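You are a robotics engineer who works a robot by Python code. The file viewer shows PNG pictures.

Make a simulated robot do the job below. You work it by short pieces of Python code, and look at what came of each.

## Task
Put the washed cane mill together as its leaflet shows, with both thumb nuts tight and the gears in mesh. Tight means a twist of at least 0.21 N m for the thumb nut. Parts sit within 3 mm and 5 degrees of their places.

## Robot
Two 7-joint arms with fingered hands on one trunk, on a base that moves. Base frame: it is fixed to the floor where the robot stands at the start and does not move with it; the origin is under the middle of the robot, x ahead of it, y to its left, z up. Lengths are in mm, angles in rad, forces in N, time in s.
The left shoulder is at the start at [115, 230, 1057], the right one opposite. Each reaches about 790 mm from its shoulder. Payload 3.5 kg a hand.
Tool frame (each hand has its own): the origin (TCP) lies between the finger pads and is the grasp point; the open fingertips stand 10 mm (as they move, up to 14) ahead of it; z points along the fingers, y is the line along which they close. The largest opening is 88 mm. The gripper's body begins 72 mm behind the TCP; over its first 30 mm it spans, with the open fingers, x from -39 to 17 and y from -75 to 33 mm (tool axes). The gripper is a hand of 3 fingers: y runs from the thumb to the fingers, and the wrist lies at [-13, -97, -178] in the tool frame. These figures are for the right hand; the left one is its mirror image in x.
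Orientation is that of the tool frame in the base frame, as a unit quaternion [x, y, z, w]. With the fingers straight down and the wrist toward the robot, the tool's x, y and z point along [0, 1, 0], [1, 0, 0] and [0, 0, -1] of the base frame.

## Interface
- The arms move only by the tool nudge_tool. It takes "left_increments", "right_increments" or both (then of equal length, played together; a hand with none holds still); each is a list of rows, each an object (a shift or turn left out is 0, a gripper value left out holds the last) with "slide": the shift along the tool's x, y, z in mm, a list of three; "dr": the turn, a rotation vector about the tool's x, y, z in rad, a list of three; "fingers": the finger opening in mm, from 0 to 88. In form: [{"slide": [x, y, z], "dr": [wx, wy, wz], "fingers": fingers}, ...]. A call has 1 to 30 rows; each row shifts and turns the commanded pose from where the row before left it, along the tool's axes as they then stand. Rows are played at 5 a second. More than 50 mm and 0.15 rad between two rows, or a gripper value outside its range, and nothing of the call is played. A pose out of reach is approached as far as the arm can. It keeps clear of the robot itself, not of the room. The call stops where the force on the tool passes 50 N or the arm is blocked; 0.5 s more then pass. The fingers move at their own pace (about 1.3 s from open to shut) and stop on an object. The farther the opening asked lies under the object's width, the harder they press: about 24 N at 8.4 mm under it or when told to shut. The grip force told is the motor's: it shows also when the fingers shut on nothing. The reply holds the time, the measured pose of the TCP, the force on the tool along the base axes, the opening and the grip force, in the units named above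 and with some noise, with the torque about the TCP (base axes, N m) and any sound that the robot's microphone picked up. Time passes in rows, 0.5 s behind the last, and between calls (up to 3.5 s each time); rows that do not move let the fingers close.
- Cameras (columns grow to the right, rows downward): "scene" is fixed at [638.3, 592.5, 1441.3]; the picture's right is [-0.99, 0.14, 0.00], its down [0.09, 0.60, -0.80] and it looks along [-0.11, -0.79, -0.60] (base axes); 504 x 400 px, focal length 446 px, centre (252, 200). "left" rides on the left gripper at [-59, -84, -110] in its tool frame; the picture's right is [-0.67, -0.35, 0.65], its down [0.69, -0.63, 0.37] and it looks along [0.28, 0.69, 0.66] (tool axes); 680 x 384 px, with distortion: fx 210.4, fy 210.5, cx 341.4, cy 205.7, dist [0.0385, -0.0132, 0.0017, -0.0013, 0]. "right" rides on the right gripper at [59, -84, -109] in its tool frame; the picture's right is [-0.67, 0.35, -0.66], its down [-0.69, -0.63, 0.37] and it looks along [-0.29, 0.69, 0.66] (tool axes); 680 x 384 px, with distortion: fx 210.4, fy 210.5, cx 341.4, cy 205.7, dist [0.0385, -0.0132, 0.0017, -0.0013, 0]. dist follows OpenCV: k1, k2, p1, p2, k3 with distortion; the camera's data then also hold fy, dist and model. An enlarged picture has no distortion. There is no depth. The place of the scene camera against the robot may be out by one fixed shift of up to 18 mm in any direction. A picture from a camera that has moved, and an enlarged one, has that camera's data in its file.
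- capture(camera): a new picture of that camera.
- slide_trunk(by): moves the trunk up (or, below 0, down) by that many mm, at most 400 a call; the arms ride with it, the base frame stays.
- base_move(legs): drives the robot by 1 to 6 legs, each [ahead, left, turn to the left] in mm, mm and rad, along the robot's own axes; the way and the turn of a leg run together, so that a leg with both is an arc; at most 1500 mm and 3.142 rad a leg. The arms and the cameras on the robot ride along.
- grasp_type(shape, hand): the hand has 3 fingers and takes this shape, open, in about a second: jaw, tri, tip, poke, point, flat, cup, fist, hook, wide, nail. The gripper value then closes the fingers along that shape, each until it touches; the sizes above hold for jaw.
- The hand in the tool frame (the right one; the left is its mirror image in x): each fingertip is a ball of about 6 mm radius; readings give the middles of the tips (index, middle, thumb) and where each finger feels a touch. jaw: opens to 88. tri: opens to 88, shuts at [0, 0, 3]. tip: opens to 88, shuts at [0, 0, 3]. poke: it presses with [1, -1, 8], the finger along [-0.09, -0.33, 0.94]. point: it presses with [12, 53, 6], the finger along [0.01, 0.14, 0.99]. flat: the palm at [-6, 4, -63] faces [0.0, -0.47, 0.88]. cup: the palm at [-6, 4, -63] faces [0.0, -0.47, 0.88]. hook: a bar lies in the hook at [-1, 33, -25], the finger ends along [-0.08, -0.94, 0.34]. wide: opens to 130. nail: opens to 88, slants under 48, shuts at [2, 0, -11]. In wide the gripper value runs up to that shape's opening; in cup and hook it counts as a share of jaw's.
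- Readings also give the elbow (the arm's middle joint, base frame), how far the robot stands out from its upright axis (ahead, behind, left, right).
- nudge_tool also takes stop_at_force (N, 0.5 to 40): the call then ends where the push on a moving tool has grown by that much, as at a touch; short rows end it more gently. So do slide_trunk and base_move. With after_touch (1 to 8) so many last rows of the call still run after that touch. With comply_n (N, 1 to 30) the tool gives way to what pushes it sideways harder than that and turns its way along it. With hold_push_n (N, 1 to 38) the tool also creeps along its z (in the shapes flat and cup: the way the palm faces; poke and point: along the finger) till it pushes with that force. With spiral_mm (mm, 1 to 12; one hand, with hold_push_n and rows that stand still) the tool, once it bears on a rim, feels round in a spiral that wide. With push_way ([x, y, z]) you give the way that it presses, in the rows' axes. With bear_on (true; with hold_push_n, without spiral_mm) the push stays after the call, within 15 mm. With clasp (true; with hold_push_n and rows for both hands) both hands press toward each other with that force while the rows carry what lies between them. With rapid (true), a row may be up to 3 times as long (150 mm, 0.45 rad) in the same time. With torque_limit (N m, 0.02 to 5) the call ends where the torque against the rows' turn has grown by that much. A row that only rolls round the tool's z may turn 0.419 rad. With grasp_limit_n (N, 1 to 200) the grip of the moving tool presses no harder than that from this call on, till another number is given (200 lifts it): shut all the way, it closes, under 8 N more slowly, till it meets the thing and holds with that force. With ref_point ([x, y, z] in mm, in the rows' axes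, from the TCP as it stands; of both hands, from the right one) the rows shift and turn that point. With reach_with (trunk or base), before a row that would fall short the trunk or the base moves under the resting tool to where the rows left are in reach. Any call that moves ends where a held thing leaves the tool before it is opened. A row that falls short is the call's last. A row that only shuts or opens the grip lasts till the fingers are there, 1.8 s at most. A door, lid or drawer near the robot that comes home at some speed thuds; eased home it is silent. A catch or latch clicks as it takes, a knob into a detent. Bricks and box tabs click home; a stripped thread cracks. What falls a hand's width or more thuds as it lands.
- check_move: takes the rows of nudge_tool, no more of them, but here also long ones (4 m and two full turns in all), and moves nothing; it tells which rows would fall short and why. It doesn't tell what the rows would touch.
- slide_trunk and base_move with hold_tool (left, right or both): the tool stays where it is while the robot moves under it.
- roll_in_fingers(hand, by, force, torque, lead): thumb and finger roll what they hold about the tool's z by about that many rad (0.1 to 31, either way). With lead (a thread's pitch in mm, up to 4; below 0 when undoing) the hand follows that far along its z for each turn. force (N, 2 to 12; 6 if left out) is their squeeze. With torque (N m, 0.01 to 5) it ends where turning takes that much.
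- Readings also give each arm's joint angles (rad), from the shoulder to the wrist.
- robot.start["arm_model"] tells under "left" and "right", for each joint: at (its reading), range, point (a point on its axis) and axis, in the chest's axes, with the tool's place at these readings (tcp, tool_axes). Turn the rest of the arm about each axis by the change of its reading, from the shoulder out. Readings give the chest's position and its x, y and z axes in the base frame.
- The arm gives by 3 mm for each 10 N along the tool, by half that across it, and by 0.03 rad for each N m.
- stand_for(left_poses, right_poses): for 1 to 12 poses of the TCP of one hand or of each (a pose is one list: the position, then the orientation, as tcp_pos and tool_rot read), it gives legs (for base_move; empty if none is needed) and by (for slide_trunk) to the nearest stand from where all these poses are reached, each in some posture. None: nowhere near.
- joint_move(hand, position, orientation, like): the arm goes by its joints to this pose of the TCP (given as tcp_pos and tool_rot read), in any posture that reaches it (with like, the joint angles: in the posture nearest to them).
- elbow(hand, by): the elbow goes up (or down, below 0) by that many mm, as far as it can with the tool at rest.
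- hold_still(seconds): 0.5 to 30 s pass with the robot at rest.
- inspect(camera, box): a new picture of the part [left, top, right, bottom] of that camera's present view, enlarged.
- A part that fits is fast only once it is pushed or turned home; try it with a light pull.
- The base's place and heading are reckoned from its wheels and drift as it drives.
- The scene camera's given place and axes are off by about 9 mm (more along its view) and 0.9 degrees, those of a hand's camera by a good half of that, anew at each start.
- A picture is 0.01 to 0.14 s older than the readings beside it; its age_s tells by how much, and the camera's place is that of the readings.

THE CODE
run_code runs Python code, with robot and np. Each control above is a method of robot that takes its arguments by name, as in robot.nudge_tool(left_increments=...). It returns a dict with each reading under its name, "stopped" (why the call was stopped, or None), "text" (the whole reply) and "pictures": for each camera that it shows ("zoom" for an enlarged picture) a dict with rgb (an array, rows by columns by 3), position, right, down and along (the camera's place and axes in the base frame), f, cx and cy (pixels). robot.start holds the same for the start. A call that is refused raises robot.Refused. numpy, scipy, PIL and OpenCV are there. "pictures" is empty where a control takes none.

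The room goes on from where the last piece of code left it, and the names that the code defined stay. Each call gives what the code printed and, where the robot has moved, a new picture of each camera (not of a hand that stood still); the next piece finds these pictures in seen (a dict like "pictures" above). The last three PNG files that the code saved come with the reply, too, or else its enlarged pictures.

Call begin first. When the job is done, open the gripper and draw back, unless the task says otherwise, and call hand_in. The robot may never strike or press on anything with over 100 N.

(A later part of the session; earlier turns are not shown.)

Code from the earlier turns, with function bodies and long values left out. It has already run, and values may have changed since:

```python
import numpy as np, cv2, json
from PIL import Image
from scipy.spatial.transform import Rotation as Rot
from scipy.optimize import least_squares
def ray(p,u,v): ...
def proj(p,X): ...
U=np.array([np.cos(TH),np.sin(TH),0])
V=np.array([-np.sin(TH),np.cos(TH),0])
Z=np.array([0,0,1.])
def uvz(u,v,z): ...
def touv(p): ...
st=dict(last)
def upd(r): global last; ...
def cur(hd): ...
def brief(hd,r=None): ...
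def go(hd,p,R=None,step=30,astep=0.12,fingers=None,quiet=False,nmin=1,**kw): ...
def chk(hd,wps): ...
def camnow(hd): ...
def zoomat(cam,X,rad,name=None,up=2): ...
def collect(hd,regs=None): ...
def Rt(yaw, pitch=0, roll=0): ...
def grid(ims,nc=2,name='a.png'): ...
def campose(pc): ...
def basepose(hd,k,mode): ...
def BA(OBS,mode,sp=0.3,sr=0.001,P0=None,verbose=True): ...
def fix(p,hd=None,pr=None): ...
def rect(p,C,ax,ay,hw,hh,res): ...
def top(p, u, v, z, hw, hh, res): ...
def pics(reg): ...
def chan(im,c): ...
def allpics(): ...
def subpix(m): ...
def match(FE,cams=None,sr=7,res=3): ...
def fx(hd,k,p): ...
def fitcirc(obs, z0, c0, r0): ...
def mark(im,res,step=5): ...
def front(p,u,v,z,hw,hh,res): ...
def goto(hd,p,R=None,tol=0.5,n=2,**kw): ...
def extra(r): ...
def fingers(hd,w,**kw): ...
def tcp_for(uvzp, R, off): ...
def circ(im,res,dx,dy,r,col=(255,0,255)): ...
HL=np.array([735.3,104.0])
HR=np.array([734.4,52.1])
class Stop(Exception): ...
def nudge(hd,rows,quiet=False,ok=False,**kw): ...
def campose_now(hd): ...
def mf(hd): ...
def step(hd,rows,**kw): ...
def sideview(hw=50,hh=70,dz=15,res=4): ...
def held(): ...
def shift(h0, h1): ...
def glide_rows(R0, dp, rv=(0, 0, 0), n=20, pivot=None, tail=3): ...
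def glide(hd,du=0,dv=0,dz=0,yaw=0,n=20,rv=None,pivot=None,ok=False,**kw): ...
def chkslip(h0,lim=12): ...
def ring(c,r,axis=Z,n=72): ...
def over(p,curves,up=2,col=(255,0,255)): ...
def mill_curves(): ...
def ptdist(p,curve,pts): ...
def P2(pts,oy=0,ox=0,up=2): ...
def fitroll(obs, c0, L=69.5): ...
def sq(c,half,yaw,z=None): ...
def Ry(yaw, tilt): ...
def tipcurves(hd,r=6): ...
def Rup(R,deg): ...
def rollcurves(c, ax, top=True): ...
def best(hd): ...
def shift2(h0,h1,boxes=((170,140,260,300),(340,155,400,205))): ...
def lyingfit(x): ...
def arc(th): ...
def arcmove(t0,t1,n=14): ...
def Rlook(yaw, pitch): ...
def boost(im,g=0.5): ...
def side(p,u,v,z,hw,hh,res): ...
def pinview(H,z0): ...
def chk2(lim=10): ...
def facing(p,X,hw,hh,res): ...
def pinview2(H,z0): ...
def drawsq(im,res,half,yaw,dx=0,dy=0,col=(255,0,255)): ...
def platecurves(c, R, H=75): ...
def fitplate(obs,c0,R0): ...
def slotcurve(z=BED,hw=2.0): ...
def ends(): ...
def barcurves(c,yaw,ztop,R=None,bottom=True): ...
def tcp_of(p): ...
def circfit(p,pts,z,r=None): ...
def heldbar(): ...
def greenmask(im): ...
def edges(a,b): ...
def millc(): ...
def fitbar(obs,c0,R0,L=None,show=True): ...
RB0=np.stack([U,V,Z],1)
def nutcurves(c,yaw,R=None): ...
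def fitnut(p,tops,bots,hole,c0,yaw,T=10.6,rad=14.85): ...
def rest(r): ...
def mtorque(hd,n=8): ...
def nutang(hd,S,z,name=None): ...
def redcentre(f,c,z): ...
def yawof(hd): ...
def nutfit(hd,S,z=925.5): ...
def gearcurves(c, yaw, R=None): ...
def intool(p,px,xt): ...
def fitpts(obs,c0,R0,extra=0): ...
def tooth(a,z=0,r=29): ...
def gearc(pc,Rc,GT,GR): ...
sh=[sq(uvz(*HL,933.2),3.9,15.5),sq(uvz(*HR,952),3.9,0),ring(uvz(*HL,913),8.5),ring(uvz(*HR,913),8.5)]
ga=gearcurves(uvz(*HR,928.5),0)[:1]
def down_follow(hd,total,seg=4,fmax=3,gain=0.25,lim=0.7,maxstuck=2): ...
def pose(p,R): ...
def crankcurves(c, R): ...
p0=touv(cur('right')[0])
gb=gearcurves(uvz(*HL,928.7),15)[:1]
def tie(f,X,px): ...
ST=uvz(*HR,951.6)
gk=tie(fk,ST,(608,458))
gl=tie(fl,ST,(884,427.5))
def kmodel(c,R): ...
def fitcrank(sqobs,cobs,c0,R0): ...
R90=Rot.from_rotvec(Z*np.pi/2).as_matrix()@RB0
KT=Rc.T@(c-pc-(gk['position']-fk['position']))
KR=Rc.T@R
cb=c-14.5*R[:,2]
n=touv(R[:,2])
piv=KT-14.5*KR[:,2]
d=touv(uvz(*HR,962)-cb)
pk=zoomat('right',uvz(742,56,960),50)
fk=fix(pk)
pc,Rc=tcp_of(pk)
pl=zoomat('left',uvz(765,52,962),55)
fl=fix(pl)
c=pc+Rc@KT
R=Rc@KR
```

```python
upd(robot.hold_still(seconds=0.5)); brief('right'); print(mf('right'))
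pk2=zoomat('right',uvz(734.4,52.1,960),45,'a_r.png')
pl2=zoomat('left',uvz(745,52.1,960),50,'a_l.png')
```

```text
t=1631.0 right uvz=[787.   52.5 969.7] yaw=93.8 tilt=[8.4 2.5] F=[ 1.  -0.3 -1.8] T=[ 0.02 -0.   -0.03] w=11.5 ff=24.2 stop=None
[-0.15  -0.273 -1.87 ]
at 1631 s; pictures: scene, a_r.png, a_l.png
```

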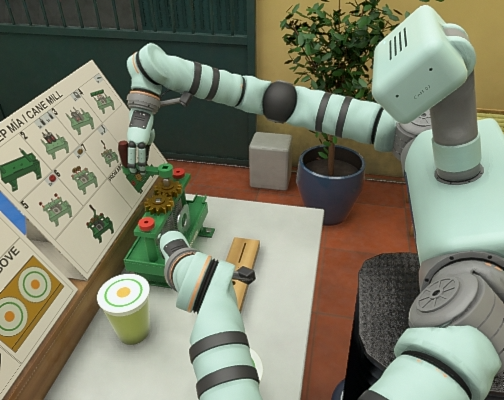

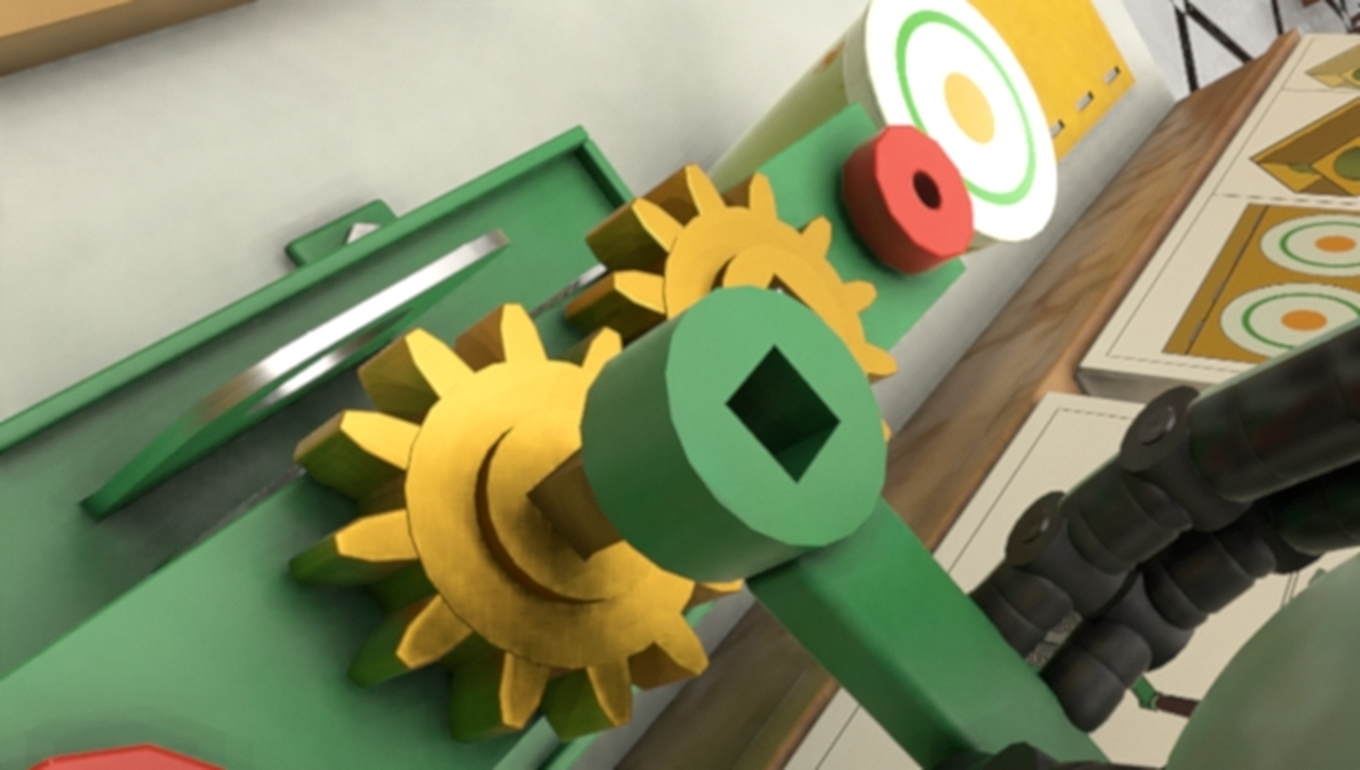

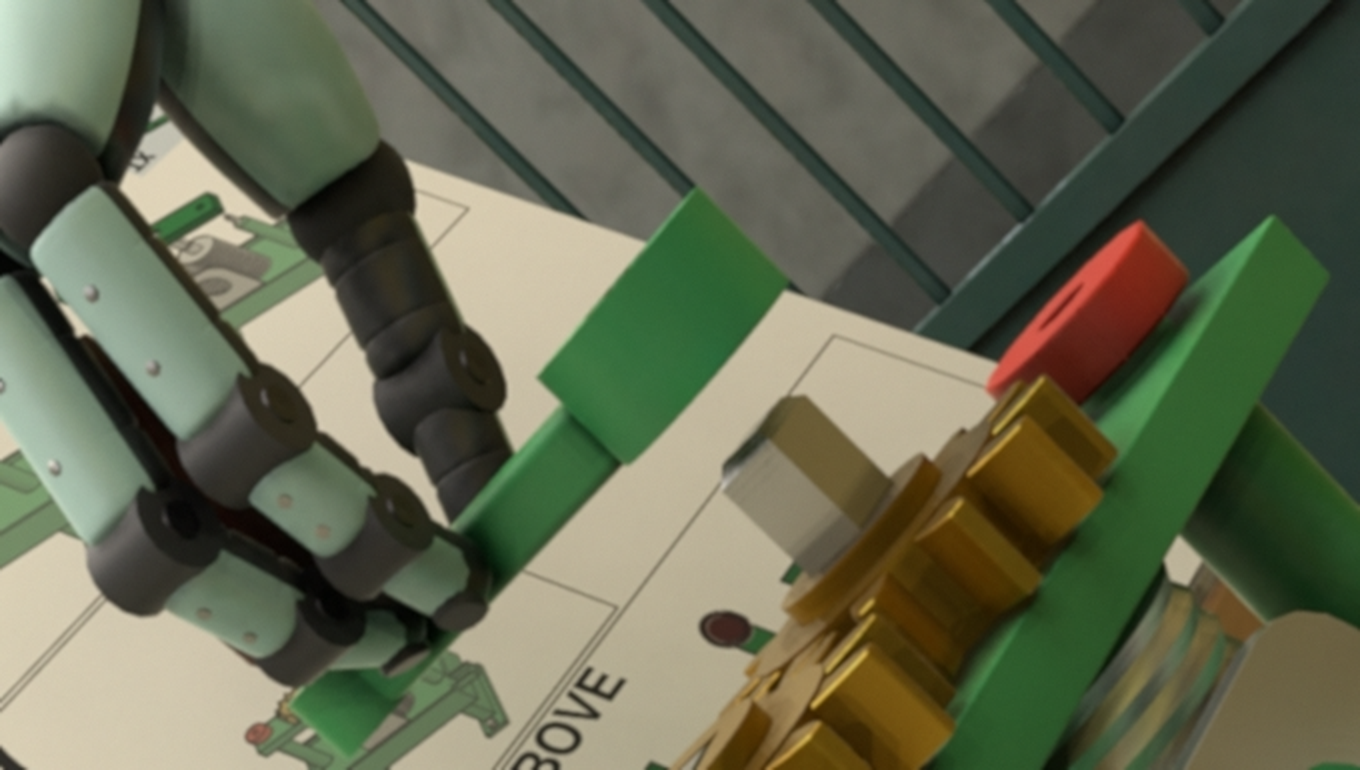

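```python
fk2=fix(pk2); fl2=fix(pl2)
def sqr(z,h=5.5): return np.array([uvz(HR[0]+i*h,HR[1]+j*h,z) for i,j in((1,1),(1,-1),(-1,-1),(-1,1),(1,1))])
for f in (fk2,fl2):
    print(touv(f['position']).round(1))
    print((proj(f,sqr(932.7))*2+0.5).round(0)); print((proj(f,sqr(950.1))*2+0.5).round(0)); print((proj(f,uvz(HR[0],HR[1],951.6))*2+0.5).round(0))
```

```text
[ 713.3  -39.6 1068.4]
[[621. 501.]
 [570. 550.]
 [512. 485.]
 [568. 437.]
 [621. 501.]]
[[698. 464.]
 [647. 515.]
 [587. 444.]
 [642. 396.]
 [698. 464.]]
[[652. 451.]]
[524.2 306.  969.2]
[[800. 577.]
 [834. 529.]
 [885. 482.]
 [851. 530.]
 [800. 577.]]
[[703. 482.]
 [739. 436.]
 [787. 385.]
 [752. 432.]
 [703. 482.]]
[[736. 425.]]
at 1631 s; pictures: none, as the robot has not moved
```

```python
fk3=tie(fk2,uvz(HR[0]-5.5,HR[1]-5.5,932.7),(587,560)) if False else None
# corner order: (+,+),(+,-),(-,-),(-,+)
A=sqr(932.7)
fk3=tie(fk2,(A[1]+A[2])/2,((528+587)/2,(497+560)/2))
B=sqr(950.1)
fl3=tie(fl2,(B[0]+B[2])/2,((724+803)/2,(484+396)/2))
c0=uvz(734.4,52.1,975)
sqobs=[(fk3,[(775,345),(839,421),(797,482),(727,407)])]
cobs=[(fk3,'top',[(668,375),(675,330),(720,290),(770,290),(820,320),(865,380),(887,445),(880,500),(840,540),(790,543),(735,510),(688,450)]),
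      (fk3,'bot',[(582,420),(585,470),(610,520),(660,565),(700,580)]),
      (fl3,'top',[(539,377),(696,187)]),(fl3,'bot',[(622,464),(789,283)]),
      (fl3,'boss',[(352,757)]),
      (fk3,'nb',[(750,582),(940,770)])]
cK,RK=fitcrank(sqobs,cobs,c0,R90)
m=kmodel(cK,RK)
im=over(fk3,list(m.values())+[A,B]); im2=over(fl3,list(m.values())+[A,B])
from PIL import Image
Image.fromarray(im).save('o1.png'); Image.fromarray(im2).save('o2.png')
```

```text
top [734.5   49.27 976.01] bottom [734.77  48.58 962.03] yaw 96.52 normal [-0.019  0.049  0.999] res [-1.6  0.2 -0.1 -0.5  1.4  1.1 -0.2 -0.   0.2  0.7  0.4  0.5  0.4  0.2  1.7  1.3  0.2  0.   1.1  0.3  3.5  5.2  4.5  2.5  0.8  3.3  1.1  5.1  4.8  0.7  0.8
  0.1]
at 1631 s; pictures: o1.png, o2.png
```

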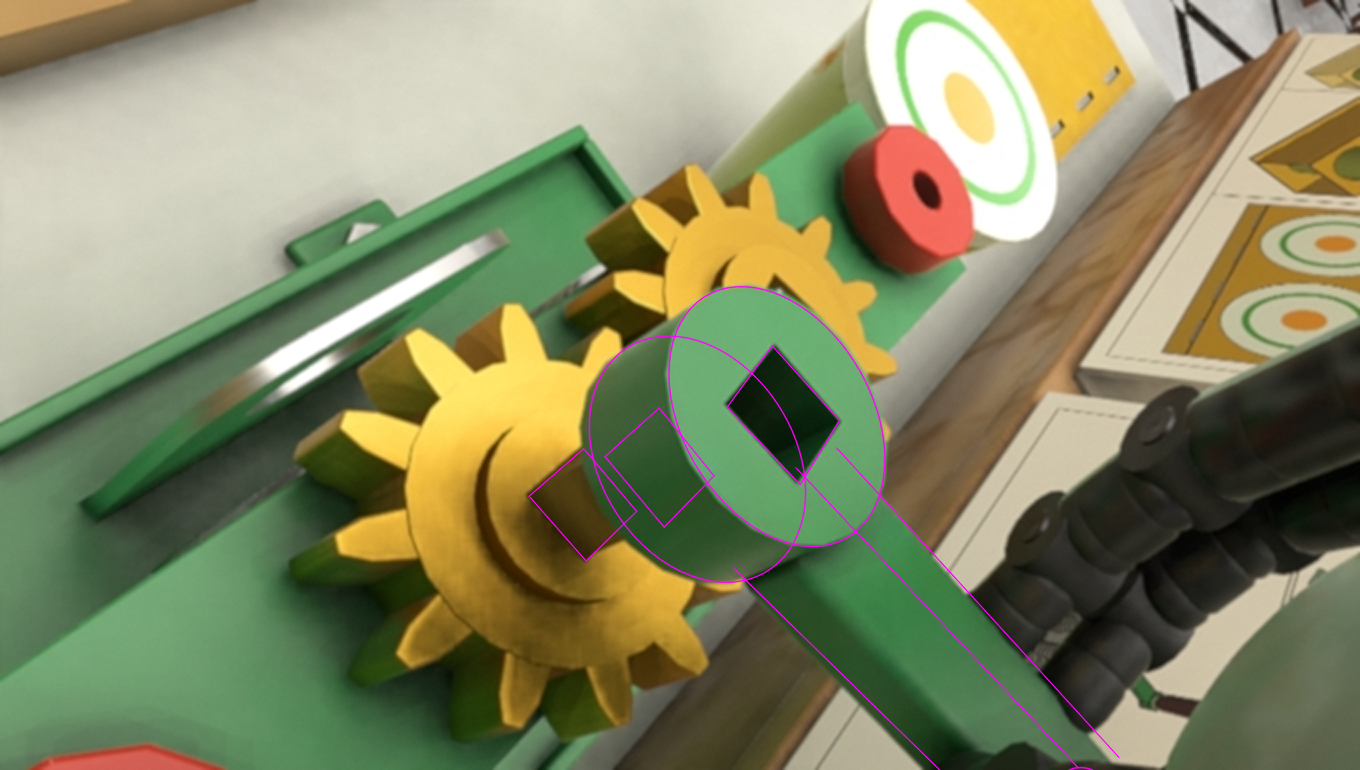

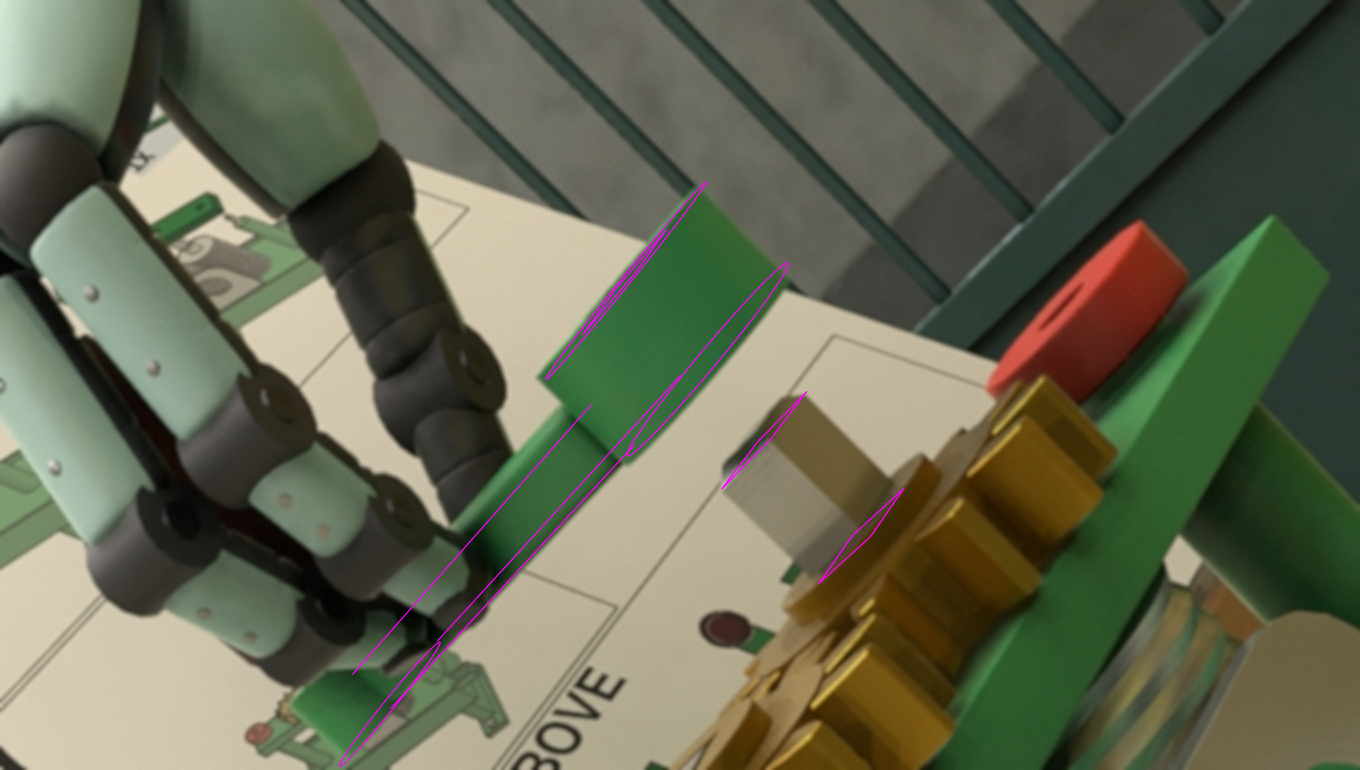

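```python
from scipy.ndimage import map_coordinates, gaussian_filter
def snap(p,a,b,n=8,w=9):
    im=cv2.resize(p['rgb'],None,fx=2,fy=2,interpolation=cv2.INTER_CUBIC).astype(float)
    a=np.array(a,float);b=np.array(b,float); t=(b-a)/np.linalg.norm(b-a); nn=np.array([-t[1],t[0]]); out=[]
    s=np.arange(-w,w+.01,0.25)
    for k in np.linspace(0.15,0.85,n):
        c=a+(b-a)*k; prof=0
        for o in (-3,-1.5,0,1.5,3):
            pts=c+o*t+s[:,None]*nn
            prof=prof+np.stack([map_coordinates(im[...,ch],[pts[:,1],pts[:,0]],order=1) for ch in range(3)],1)
        g=np.linalg.norm(np.gradient(gaussian_filter(prof,(4,0)),axis=0),axis=1)
        out.append(c+s[np.argmax(g)]*nn)
    return [tuple(x) for x in np.round(out,1)]
E={}
E['h01']=snap(pk2,(775,345),(839,421),4); E['h12']=snap(pk2,(839,421),(797,482),4); E['h23']=snap(pk2,(797,482),(727,407),4); E['h30']=snap(pk2,(727,407),(775,345),4)
E['nb']=snap(pk2,(750,582),(940,770)); E['ft']=snap(pk2,(882,502),(1040,680))
E['Lt']=snap(pl2,(565,407),(455,520),5); E['Lb']=snap(pl2,(615,465),(495,595),5)
E['Ltop']=snap(pl2,(539,377),(696,187),6,14); E['Lbot']=snap(pl2,(622,464),(789,283),6,16)
E['Lr']=snap(pl2,(696,187),(789,283),4); E['Ll']=snap(pl2,(539,377),(568,405),2)
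E['s1']=snap(pl2,(724,484),(800,565),4); E['s2']=snap(pl2,(803,396),(890,480),4)
E['k1']=snap(pk2,(528,497),(587,560),4)
for k,v in E.items(): print(k,v)
```

```text
h01 [(np.float64(784.6), np.float64(356.4)), (np.float64(799.7), np.float64(374.0)), (np.float64(814.8), np.float64(391.5)), (np.float64(829.8), np.float64(409.3))]
h12 [(np.float64(833.3), np.float64(430.6)), (np.float64(823.5), np.float64(444.8)), (np.float64(813.5), np.float64(458.9)), (np.float64(803.5), np.float64(473.0))]
h23 [(np.float64(785.8), np.float64(471.4)), (np.float64(770.0), np.float64(453.4)), (np.float64(753.8), np.float64(435.8)), (np.float64(738.0), np.float64(417.7))]
h30 [(np.float64(731.4), np.float64(395.6)), (np.float64(743.2), np.float64(381.5)), (np.float64(754.8), np.float64(367.4)), (np.float64(766.6), np.float64(353.4))]
nb [(np.float64(774.5), np.float64(614.3)), (np.float64(792.6), np.float64(634.0)), (np.float64(811.4), np.float64(653.0)), (np.float64(830.2), np.float64(671.9)), (np.float64(849.0), np.float64(690.9)), (np.float64(868.0), np.float64(709.7)), (np.float64(887.0), np.float64(728.5)), (np.float64(906.0), np.float64(747.3))]
ft [(np.float64(908.1), np.float64(526.5)), (np.float64(923.2), np.float64(545.0)), (np.float64(938.4), np.float64(563.3)), (np.float64(954.0), np.float64(581.3)), (np.float64(970.6), np.float64(598.4)), (np.float64(986.2), np.float64(616.4)), (np.float64(1000.9), np.float64(635.2)), (np.float64(1017.2), np.float64(652.5))]
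Lt [(np.float64(544.9), np.float64(420.5)), (np.float64(526.4), np.float64(440.9)), (np.float64(507.1), np.float64(460.7)), (np.float64(489.0), np.float64(481.5)), (np.float64(470.6), np.float64(502.2))]
Lb [(np.float64(600.1), np.float64(487.4)), (np.float64(578.8), np.float64(509.8)), (np.float64(557.4), np.float64(532.2)), (np.float64(535.8), np.float64(554.4)), (np.float64(514.5), np.float64(576.9))]
Ltop [(np.float64(561.4), np.float64(347.5)), (np.float64(583.6), np.float64(321.1)), (np.float64(604.4), np.float64(293.5)), (np.float64(626.6), np.float64(267.1)), (np.float64(651.4), np.float64(242.9)), (np.float64(673.6), np.float64(216.5))]
Lbot [(np.float64(652.7), np.float64(442.1)), (np.float64(676.7), np.float64(417.3)), (np.float64(699.9), np.float64(391.8)), (np.float64(722.5), np.float64(365.7)), (np.float64(744.8), np.float64(339.4)), (np.float64(766.5), np.float64(312.5))]
Lr [(np.float64(710.7), np.float64(200.7)), (np.float64(732.4), np.float64(223.1)), (np.float64(754.6), np.float64(245.0)), (np.float64(776.3), np.float64(267.4))]
Ll [(np.float64(541.6), np.float64(383.0)), (np.float64(561.7), np.float64(402.8))]
s1 [(np.float64(731.0), np.float64(500.3)), (np.float64(749.9), np.float64(518.1)), (np.float64(768.3), np.float64(536.3)), (np.float64(787.1), np.float64(554.2))]
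s2 [(np.float64(817.6), np.float64(407.0)), (np.float64(837.6), np.float64(426.9)), (np.float64(857.5), np.float64(446.9)), (np.float64(877.5), np.float64(466.9))]
k1 [(np.float64(536.1), np.float64(507.1)), (np.float64(549.5), np.float64(522.2)), (np.float64(561.3), np.float64(538.8)), (np.float64(576.0), np.float64(552.6))]
at 1631 s; pictures: none, as the robot has not moved
```

```python
from scipy.spatial import ConvexHull
def px2(p,X): return proj(p,np.asarray(X))*2+0.5
def dpoly(poly,pts):
    out=[]
    a=poly[:-1]; b=poly[1:]; d=b-a
    for q in pts:
        t=np.clip(((q-a)*d).sum(1)/np.maximum((d*d).sum(1),1e-9),0,1); e=q-(a+t[:,None]*d); dist=np.linalg.norm(e,axis=1); i=dist.argmin()
        out.append(dist[i]*np.sign(d[i,0]*e[i,1]-d[i,1]*e[i,0]))
    return out
def hull(p,X):
    q=px2(p,X); h=ConvexHull(q).vertices; return q[np.r_[h,h[0]]]
def km2(c,R,H=16,T=10,W=9,r=15,hs=5.72):
    e,l,n=R.T; b=c-H*n
    arm=np.array([b-s*l+i*W*e+j*T*n for s in (5,80) for i in (-1,1) for j in (0,1)])
    return dict(top=ring(c,r,n),bot=ring(b,r,n),arm=arm,boss=np.r_[ring(b-80*l,12,n),ring(b-80*l+T*n,12,n)],
                sq=np.array([c+hs*(i*e+j*l) for i,j in((1,1),(1,-1),(-1,-1),(-1,1),(1,1))]))
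def shiftcam(f,a,b): return dict(f,position=f['position']+a*f['right']+b*f['down'])
def shaftX(): return np.r_[sqr(932.7)[:4],sqr(949.8)[:4],sqr(951.6,4)[:4]]
def kfit2(fk,fl,O,c0,R0,sz0=(16,10,9,15,5.72),wsz=0.5):
    def un(x): return c0+x[:3],Rot.from_rotvec(x[3:6]/100).as_matrix()@R0,np.array(sz0)+x[6:11],shiftcam(fk,*x[11:13]),shiftcam(fl,*x[13:15])
    def f(x,det=False):
        c,R,sz,a,b=un(x); m=km2(c,R,*sz); r={}
        hub=np.r_[m['top'],m['bot']]
        G={'k_sq':lambda:px2(a,m['sq']),'k_top':lambda:px2(a,m['top']),'k_hub':lambda:hull(a,hub),'k_arm':lambda:hull(a,m['arm']),
           'l_hub':lambda:hull(b,hub),'l_arm':lambda:hull(b,m['arm']),'l_boss':lambda:hull(b,m['boss']),'l_shaft':lambda:hull(b,shaftX()),'k_shaft':lambda:hull(a,shaftX())}
        for k,pts in O.items():
            if k=='k_pts': r[k]=list(np.concatenate([px2(a,X)[0]-np.array(q) for X,q in pts]))
            else: r[k]=dpoly(G[k](),np.array(pts,float))
        r['sz']=list(x[6:11]*wsz)
        return r if det else np.concatenate([np.array(v) for v in r.values()])
    s_=least_squares(f,np.zeros(15),loss='soft_l1',f_scale=1.5,diff_step=None,x_scale=1.0)
    c,R,sz,a,b=un(s_.x)
    print('top',touv(c).round(2),'bottom',touv(c-sz[0]*R[:,2]).round(2),'yaw',np.degrees(np.arctan2(touv(R[:,0])[1],touv(R[:,0])[0])).round(2),'normal',touv(R[:,2]).round(3),'sz',sz.round(2))
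    for k,v in f(s_.x,True).items(): print('  ',k,np.round(v,1))
    return c,R,sz,a,b
O=dict(k_sq=E['h01']+E['h12']+E['h23']+E['h30'],
       k_top=[(668,375),(675,330),(720,290),(770,290),(820,320),(865,380),(887,445),(880,500),(840,540),(790,543),(735,510),(688,450)],
       k_hub=[(582,420),(585,470),(610,520),(660,565),(700,580),(640,335)],k_arm=E['nb']+E['ft'],
       l_hub=E['Ltop']+E['Lbot']+E['Lr']+E['Ll'],l_arm=E['Lt']+E['Lb'],l_boss=[(352,757),(375,728),(320,735)],
       l_shaft=E['s1']+E['s2']+[(740,447),(755,430),(775,410)],
       k_pts=[(A[2],(528,497)),(A[1],(587,560))])
cK,RK,szK,fa,fb=kfit2(fk3,fl3,O,cK,RK)
m=km2(cK,RK,*szK)
def show2(fa,fb,m):
    for f,nm in((fa,'o1.png'),(fb,'o2.png')):
        im=over(f,[m['top'],m['bot'],m['sq'],sqr(932.7),sqr(949.8),sqr(951.6,4)])
        for k in('arm','boss'): cv2.polylines(im,[np.round(hull(f,m[k])*16).astype(np.int32)],False,(0,255,255),1,cv2.LINE_AA,4)
        Image.fromarray(im).save(nm)
show2(fa,fb,m)
```

```text
top [734.85  49.59 976.54] bottom [735.28  49.16 961.15] yaw 93.98 normal [-0.028  0.028  0.999] sz [15.41 10.55  7.77 14.91  5.72]
   k_sq [-0.1 -0.1 -0.2 -0.   0.5  0.3  0.3  0.3 -0.2  0.1 -0.2  0.2  0.  -0.1 -0.4 -0.5]
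   k_top [-0.8  0.9 -0.8  0.4 -0.8 -1.5  2.1  2.9  1.4  1.  -2.7 -2. ]
   k_hub [-1.7 -3.7 -2.2 -0.1  0.9 -3.7]
   k_arm [-0.6 -1.3 -0.9 -0.5 -0.1  0.5  1.2  1.8 -0.6  0.2  0.7  0.7 -0.6 -0.6  0.6 -0.4]
   l_hub [ 0.3  0.7 -0.9 -1.   2.1  1.5  0.1  0.   0.   0.1 -0.  -0.2  1.6  1.7  1.1  1.2  0.4  0.2]
   l_arm [ 0.6  0.5 -0.7 -0.3 -0.1  1.5  1.3  1.2  1.3  1. ]
   l_boss [-4.8 -1.2  0.8]
   l_shaft [ 0.7  1.1  1.   1.3  0.1  0.   0.1  0.1 -0.1  0.5  0.9]
   k_pts [-5.1 -1.7 -7.   0.2]
   sz [-0.3  0.3 -0.6 -0.  -0. ]
at 1631 s; pictures: o1.png, o2.png
```

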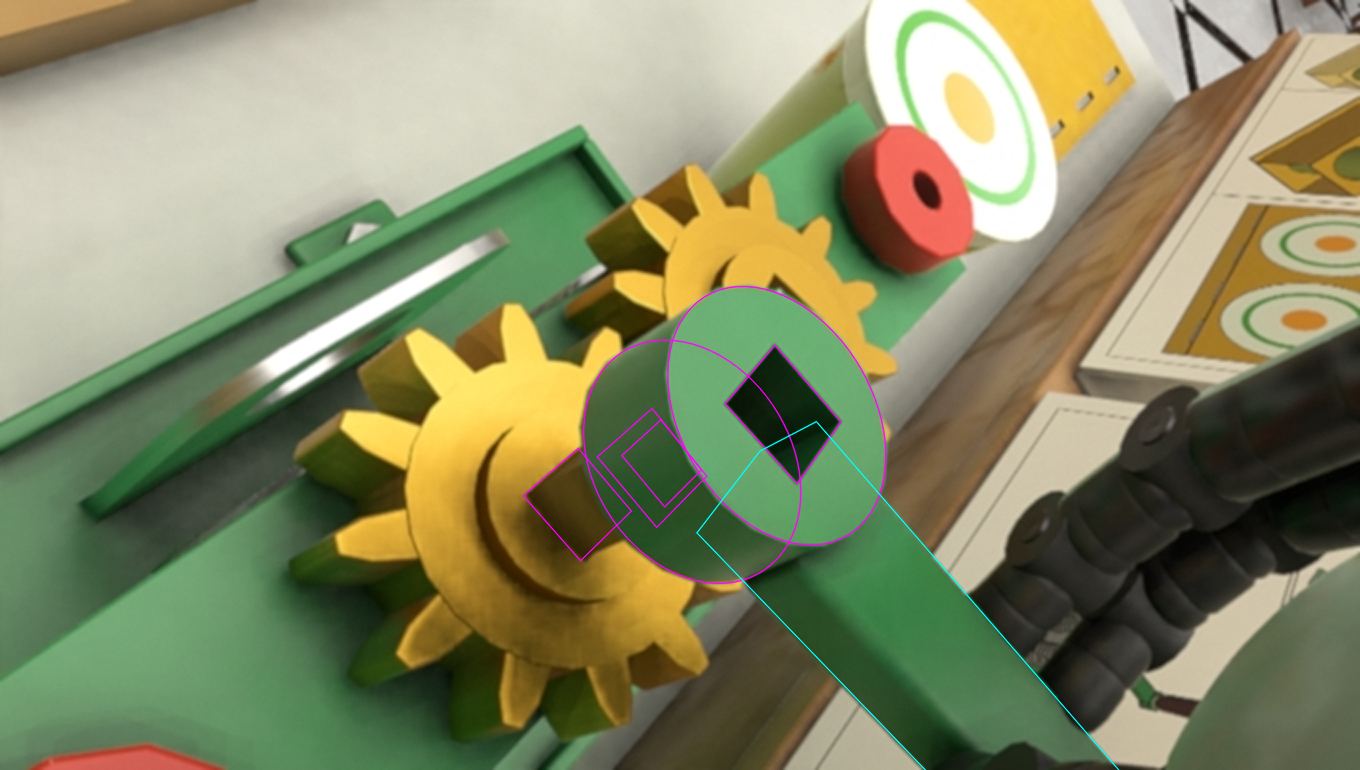

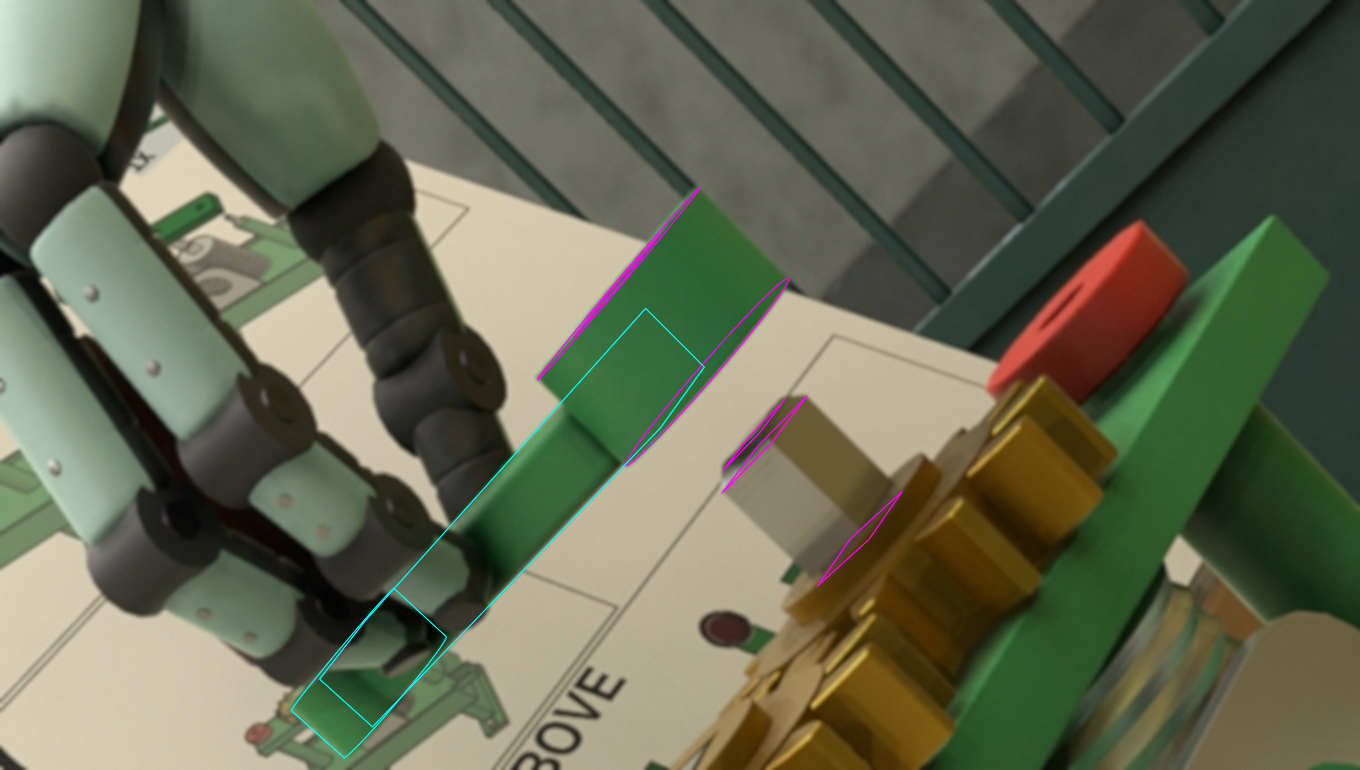

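```python
print(touv(cur('right')[0]), touv(tcp_of(pk2)[0]))
```

```text
[787.031  52.543 969.7  ] [786.046  54.82  971.331]
at 1631 s; pictures: none, as the robot has not moved
```

```python
p,R=cur('right'); bK=cK-szK[0]*RK[:,2]
piv=R.T@(bK-p); print(piv)
glide('right',-0.7,3.0,-7,rv=uvz(0.028,0.028,-0.068),pivot=piv,n=12,stop_at_force=4)
brief('right')
pk2=zoomat('right',uvz(734.4,52.1,955),45,'a_r.png')
pl2=zoomat('left',uvz(750,52.1,955),50,'a_l.png')
```

```text
[52.555 -0.201  0.749]
t=1634.1 uvz=[786.9  52.  962.5] mF=[-0.088 -0.114 -1.75 ] T=[-0.02  0.06 -0.02] w=11.5 ff=24.1  
t=1634.1 right uvz=[786.9  52.  962.5] yaw=89.5 tilt=[7.1 3.7] F=[ 0.2  0.3 -1.8] T=[-0.02  0.06 -0.02] w=11.5 ff=24.1 stop=None
at 1634 s; pictures: scene, right, a_r.png, a_l.png
```

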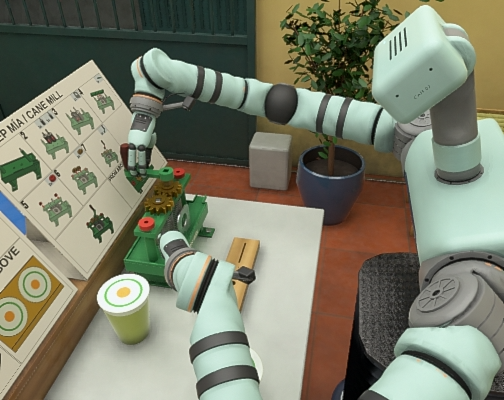

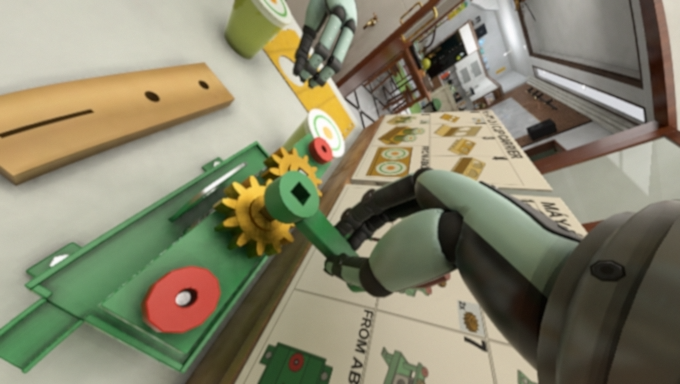

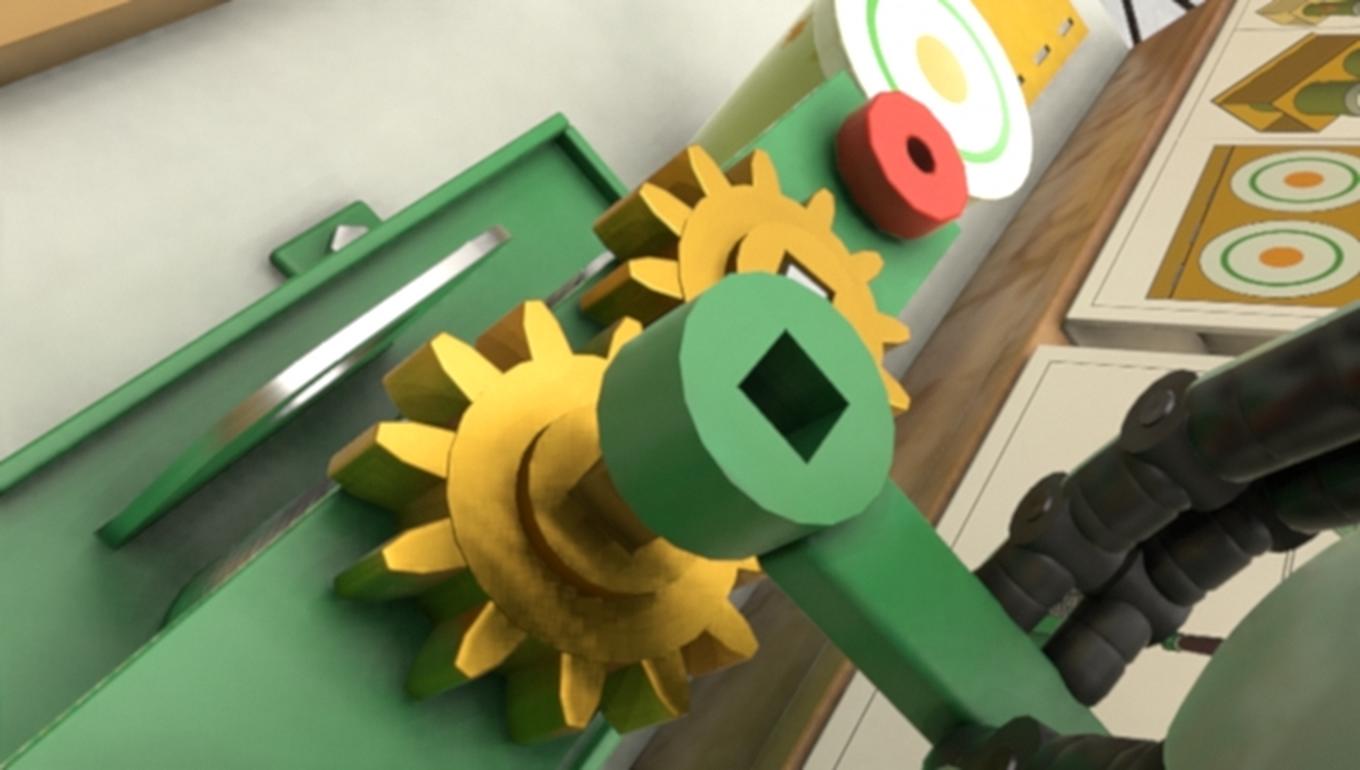

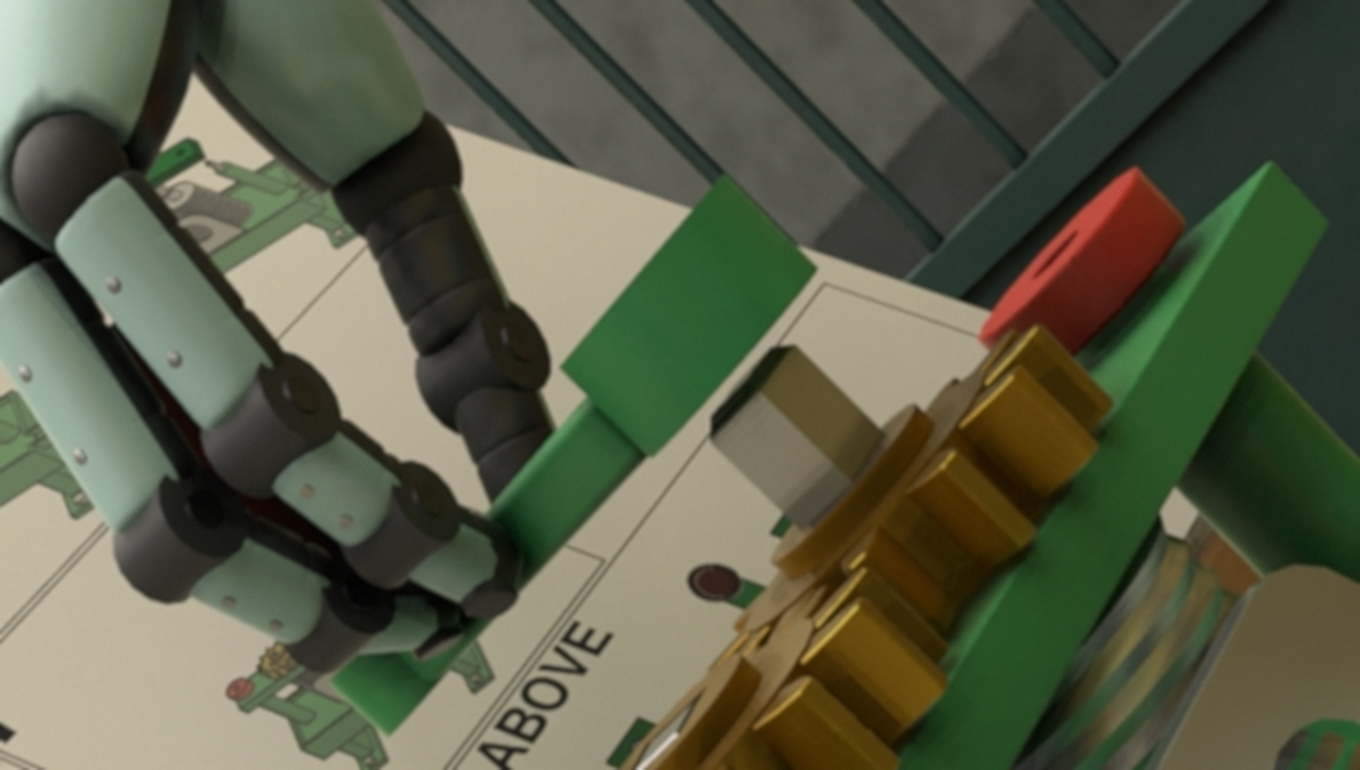

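```python
GH=933.9
fk2=fix(pk2); fl2=fix(pl2); A=sqr(GH)
fk3=tie(fk2,(A[1]+A[2])/2,((568+631)/2,(495+553)/2)); fl3=tie(fl2,uvz(HR[0],HR[1],951.6),(744,384))
hc=[(787,329),(849,402),(807,463),(738,387)]
O=dict(k_sq=sum([snap(pk2,hc[i],hc[(i+1)%4],4) for i in range(4)],[]),
       k_top=[(680,350),(690,305),(725,277),(780,275),(830,305),(875,365),(894,430),(887,480),(850,520),(800,524),(745,490),(697,425)],
       k_hub=[(599,410),(603,460),(630,505),(680,548),(725,559),(640,335)],
       k_arm=snap(pk2,(757,557),(930,738))+snap(pk2,(890,480),(1050,660)),
       l_hub=snap(pl2,(561,368),(724,174),6,14)+snap(pl2,(652,456),(817,269),6,12)+snap(pl2,(724,174),(817,269),4)+snap(pl2,(561,368),(588,396),2),
       l_arm=snap(pl2,(587,398),(490,515),5)+snap(pl2,(642,457),(523,583),5),l_boss=[(390,735),(360,708),(412,708)],
       l_shaft=snap(pl2,(712,437),(790,520),4)+snap(pl2,(795,347),(882,432),4)+snap(pl2,(712,420),(775,349),3,6),
       k_pts=[(A[2],(568,495)),(A[1],(631,553))])
cK,RK,szK,fa,fb=kfit2(fk3,fl3,O,uvz(734.4,52.1,970),R90,sz0=(15.6,10.3,8,15,5.72))
show2(fa,fb,km2(cK,RK,*szK))
```

```text
top [733.3   51.85 969.75] bottom [733.27  51.7  954.37] yaw 90.07 normal [0.002 0.01  1.   ] sz [15.39 10.37  7.84 14.92  5.66]
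   k_sq [-0.  -0.2 -0.1  0.1  0.5  0.4  0.6  0.5 -0.8 -0.6 -0.8 -0.6  0.  -0.2  0.2  0.3]
   k_top [ 0.6  2.3 -1.3 -0.3 -0.9 -0.9  0.4  0.6  1.3  2.4 -1.1 -0.7]
   k_hub [ 2.2 -2.1  0.6  1.2  3.7  2.8]
   k_arm [ 0.9  0.8  0.8  0.2 -0.2 -0.3 -0.2 -0.3 -0.8 -1.   0.4  0.4 -1.1 -0.6  0.8 -0.6]
   l_hub [-1.7 -1.2 -0.9 -0.6 -0.4 -0.  -0.3  0.  -0.  -0.3 -0.8 -1.4 -1.2 -0.9 -1.   2.9 -0.6 -1. ]
   l_arm [ 0.8 -0.1  0.2  0.4  0.4  0.8  0.5  0.3  0.3  0.2]
   l_boss [-3.6  2.9 -0.6]
   l_shaft [ 0.2  0.6  0.4  0.5  0.7  0.6  0.6  0.7 -0.7  2.8 -0.6]
   k_pts [ 0.4 -1.2  0.2  2.3]
   sz [-0.1  0.  -0.1 -0.  -0. ]
at 1634 s; pictures: o1.png, o2.png
```

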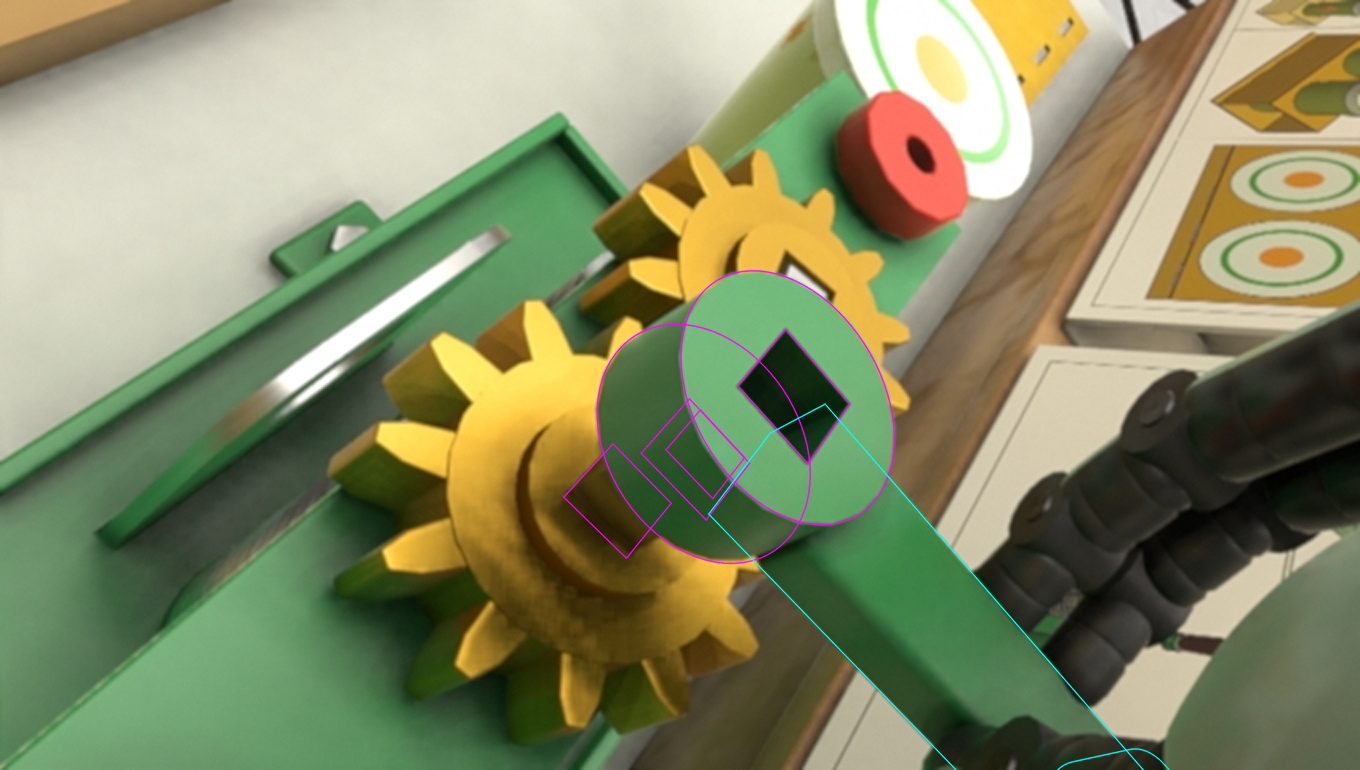

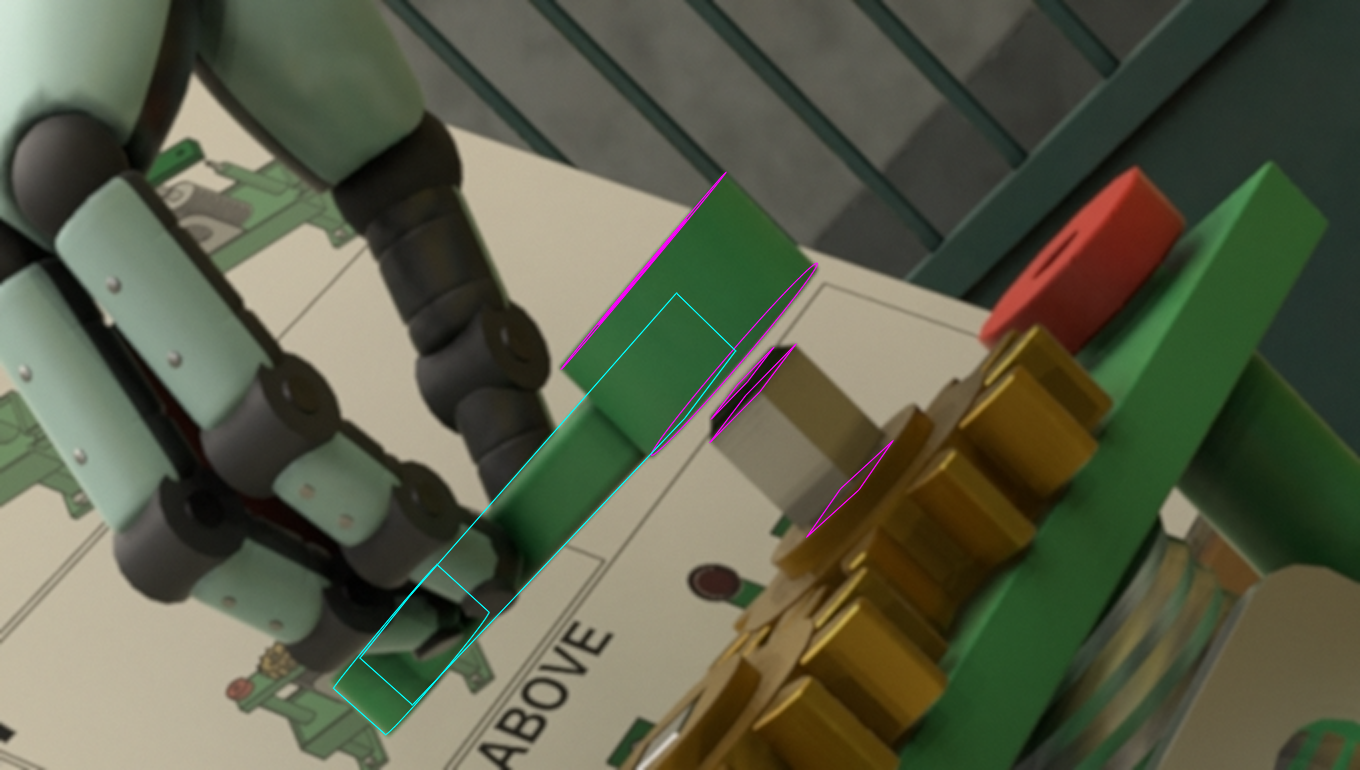

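```python
glide('right',1.1,0.4,0,n=4)
zc0=cur('right')[0][2]
ok=down_follow('right',9,seg=3,fmax=2.5)
print(ok, zc0-cur('right')[0][2])
pl2=zoomat('left',uvz(750,52.1,950),50,'a_l.png')
```

```text
t=1635.8 uvz=[786.   52.8 963.2] mF=[ 0.064 -0.094 -1.76 ] T=[0.03 0.02 0.01] w=11.5 ff=24.1  
t=1637.6 uvz=[787.9  53.3 958.4] mF=[-0.153  0.201 -1.75 ] T=[-0.    0.04 -0.03] w=11.9 ff=24.3  
t=1639.4 uvz=[786.3  53.6 955.7] mF=[-0.245 -0.802 -1.53 ] T=[-0.04  0.02  0.02] w=11.9 ff=24.0  
t=1640.8 uvz=[785.9  53.3 954.8] mF=[-0.365 -0.853 -1.94 ] T=[-0.02  0.03  0.05] w=11.9 ff=24.5  
t=1641.5 uvz=[785.9  53.3 954.8] mF=[-0.671 -0.45  -1.62 ] T=[ 0.   -0.01  0.01] w=11.9 ff=24.3  
t=1642.6 uvz=[786.1  53.3 954.5] mF=[ 0.04  -0.398 -1.98 ] T=[-0.01 -0.    0.06] w=11.7 ff=23.7  
True 8.700000000000045
at 1643 s; pictures: scene, right, a_l.png
```

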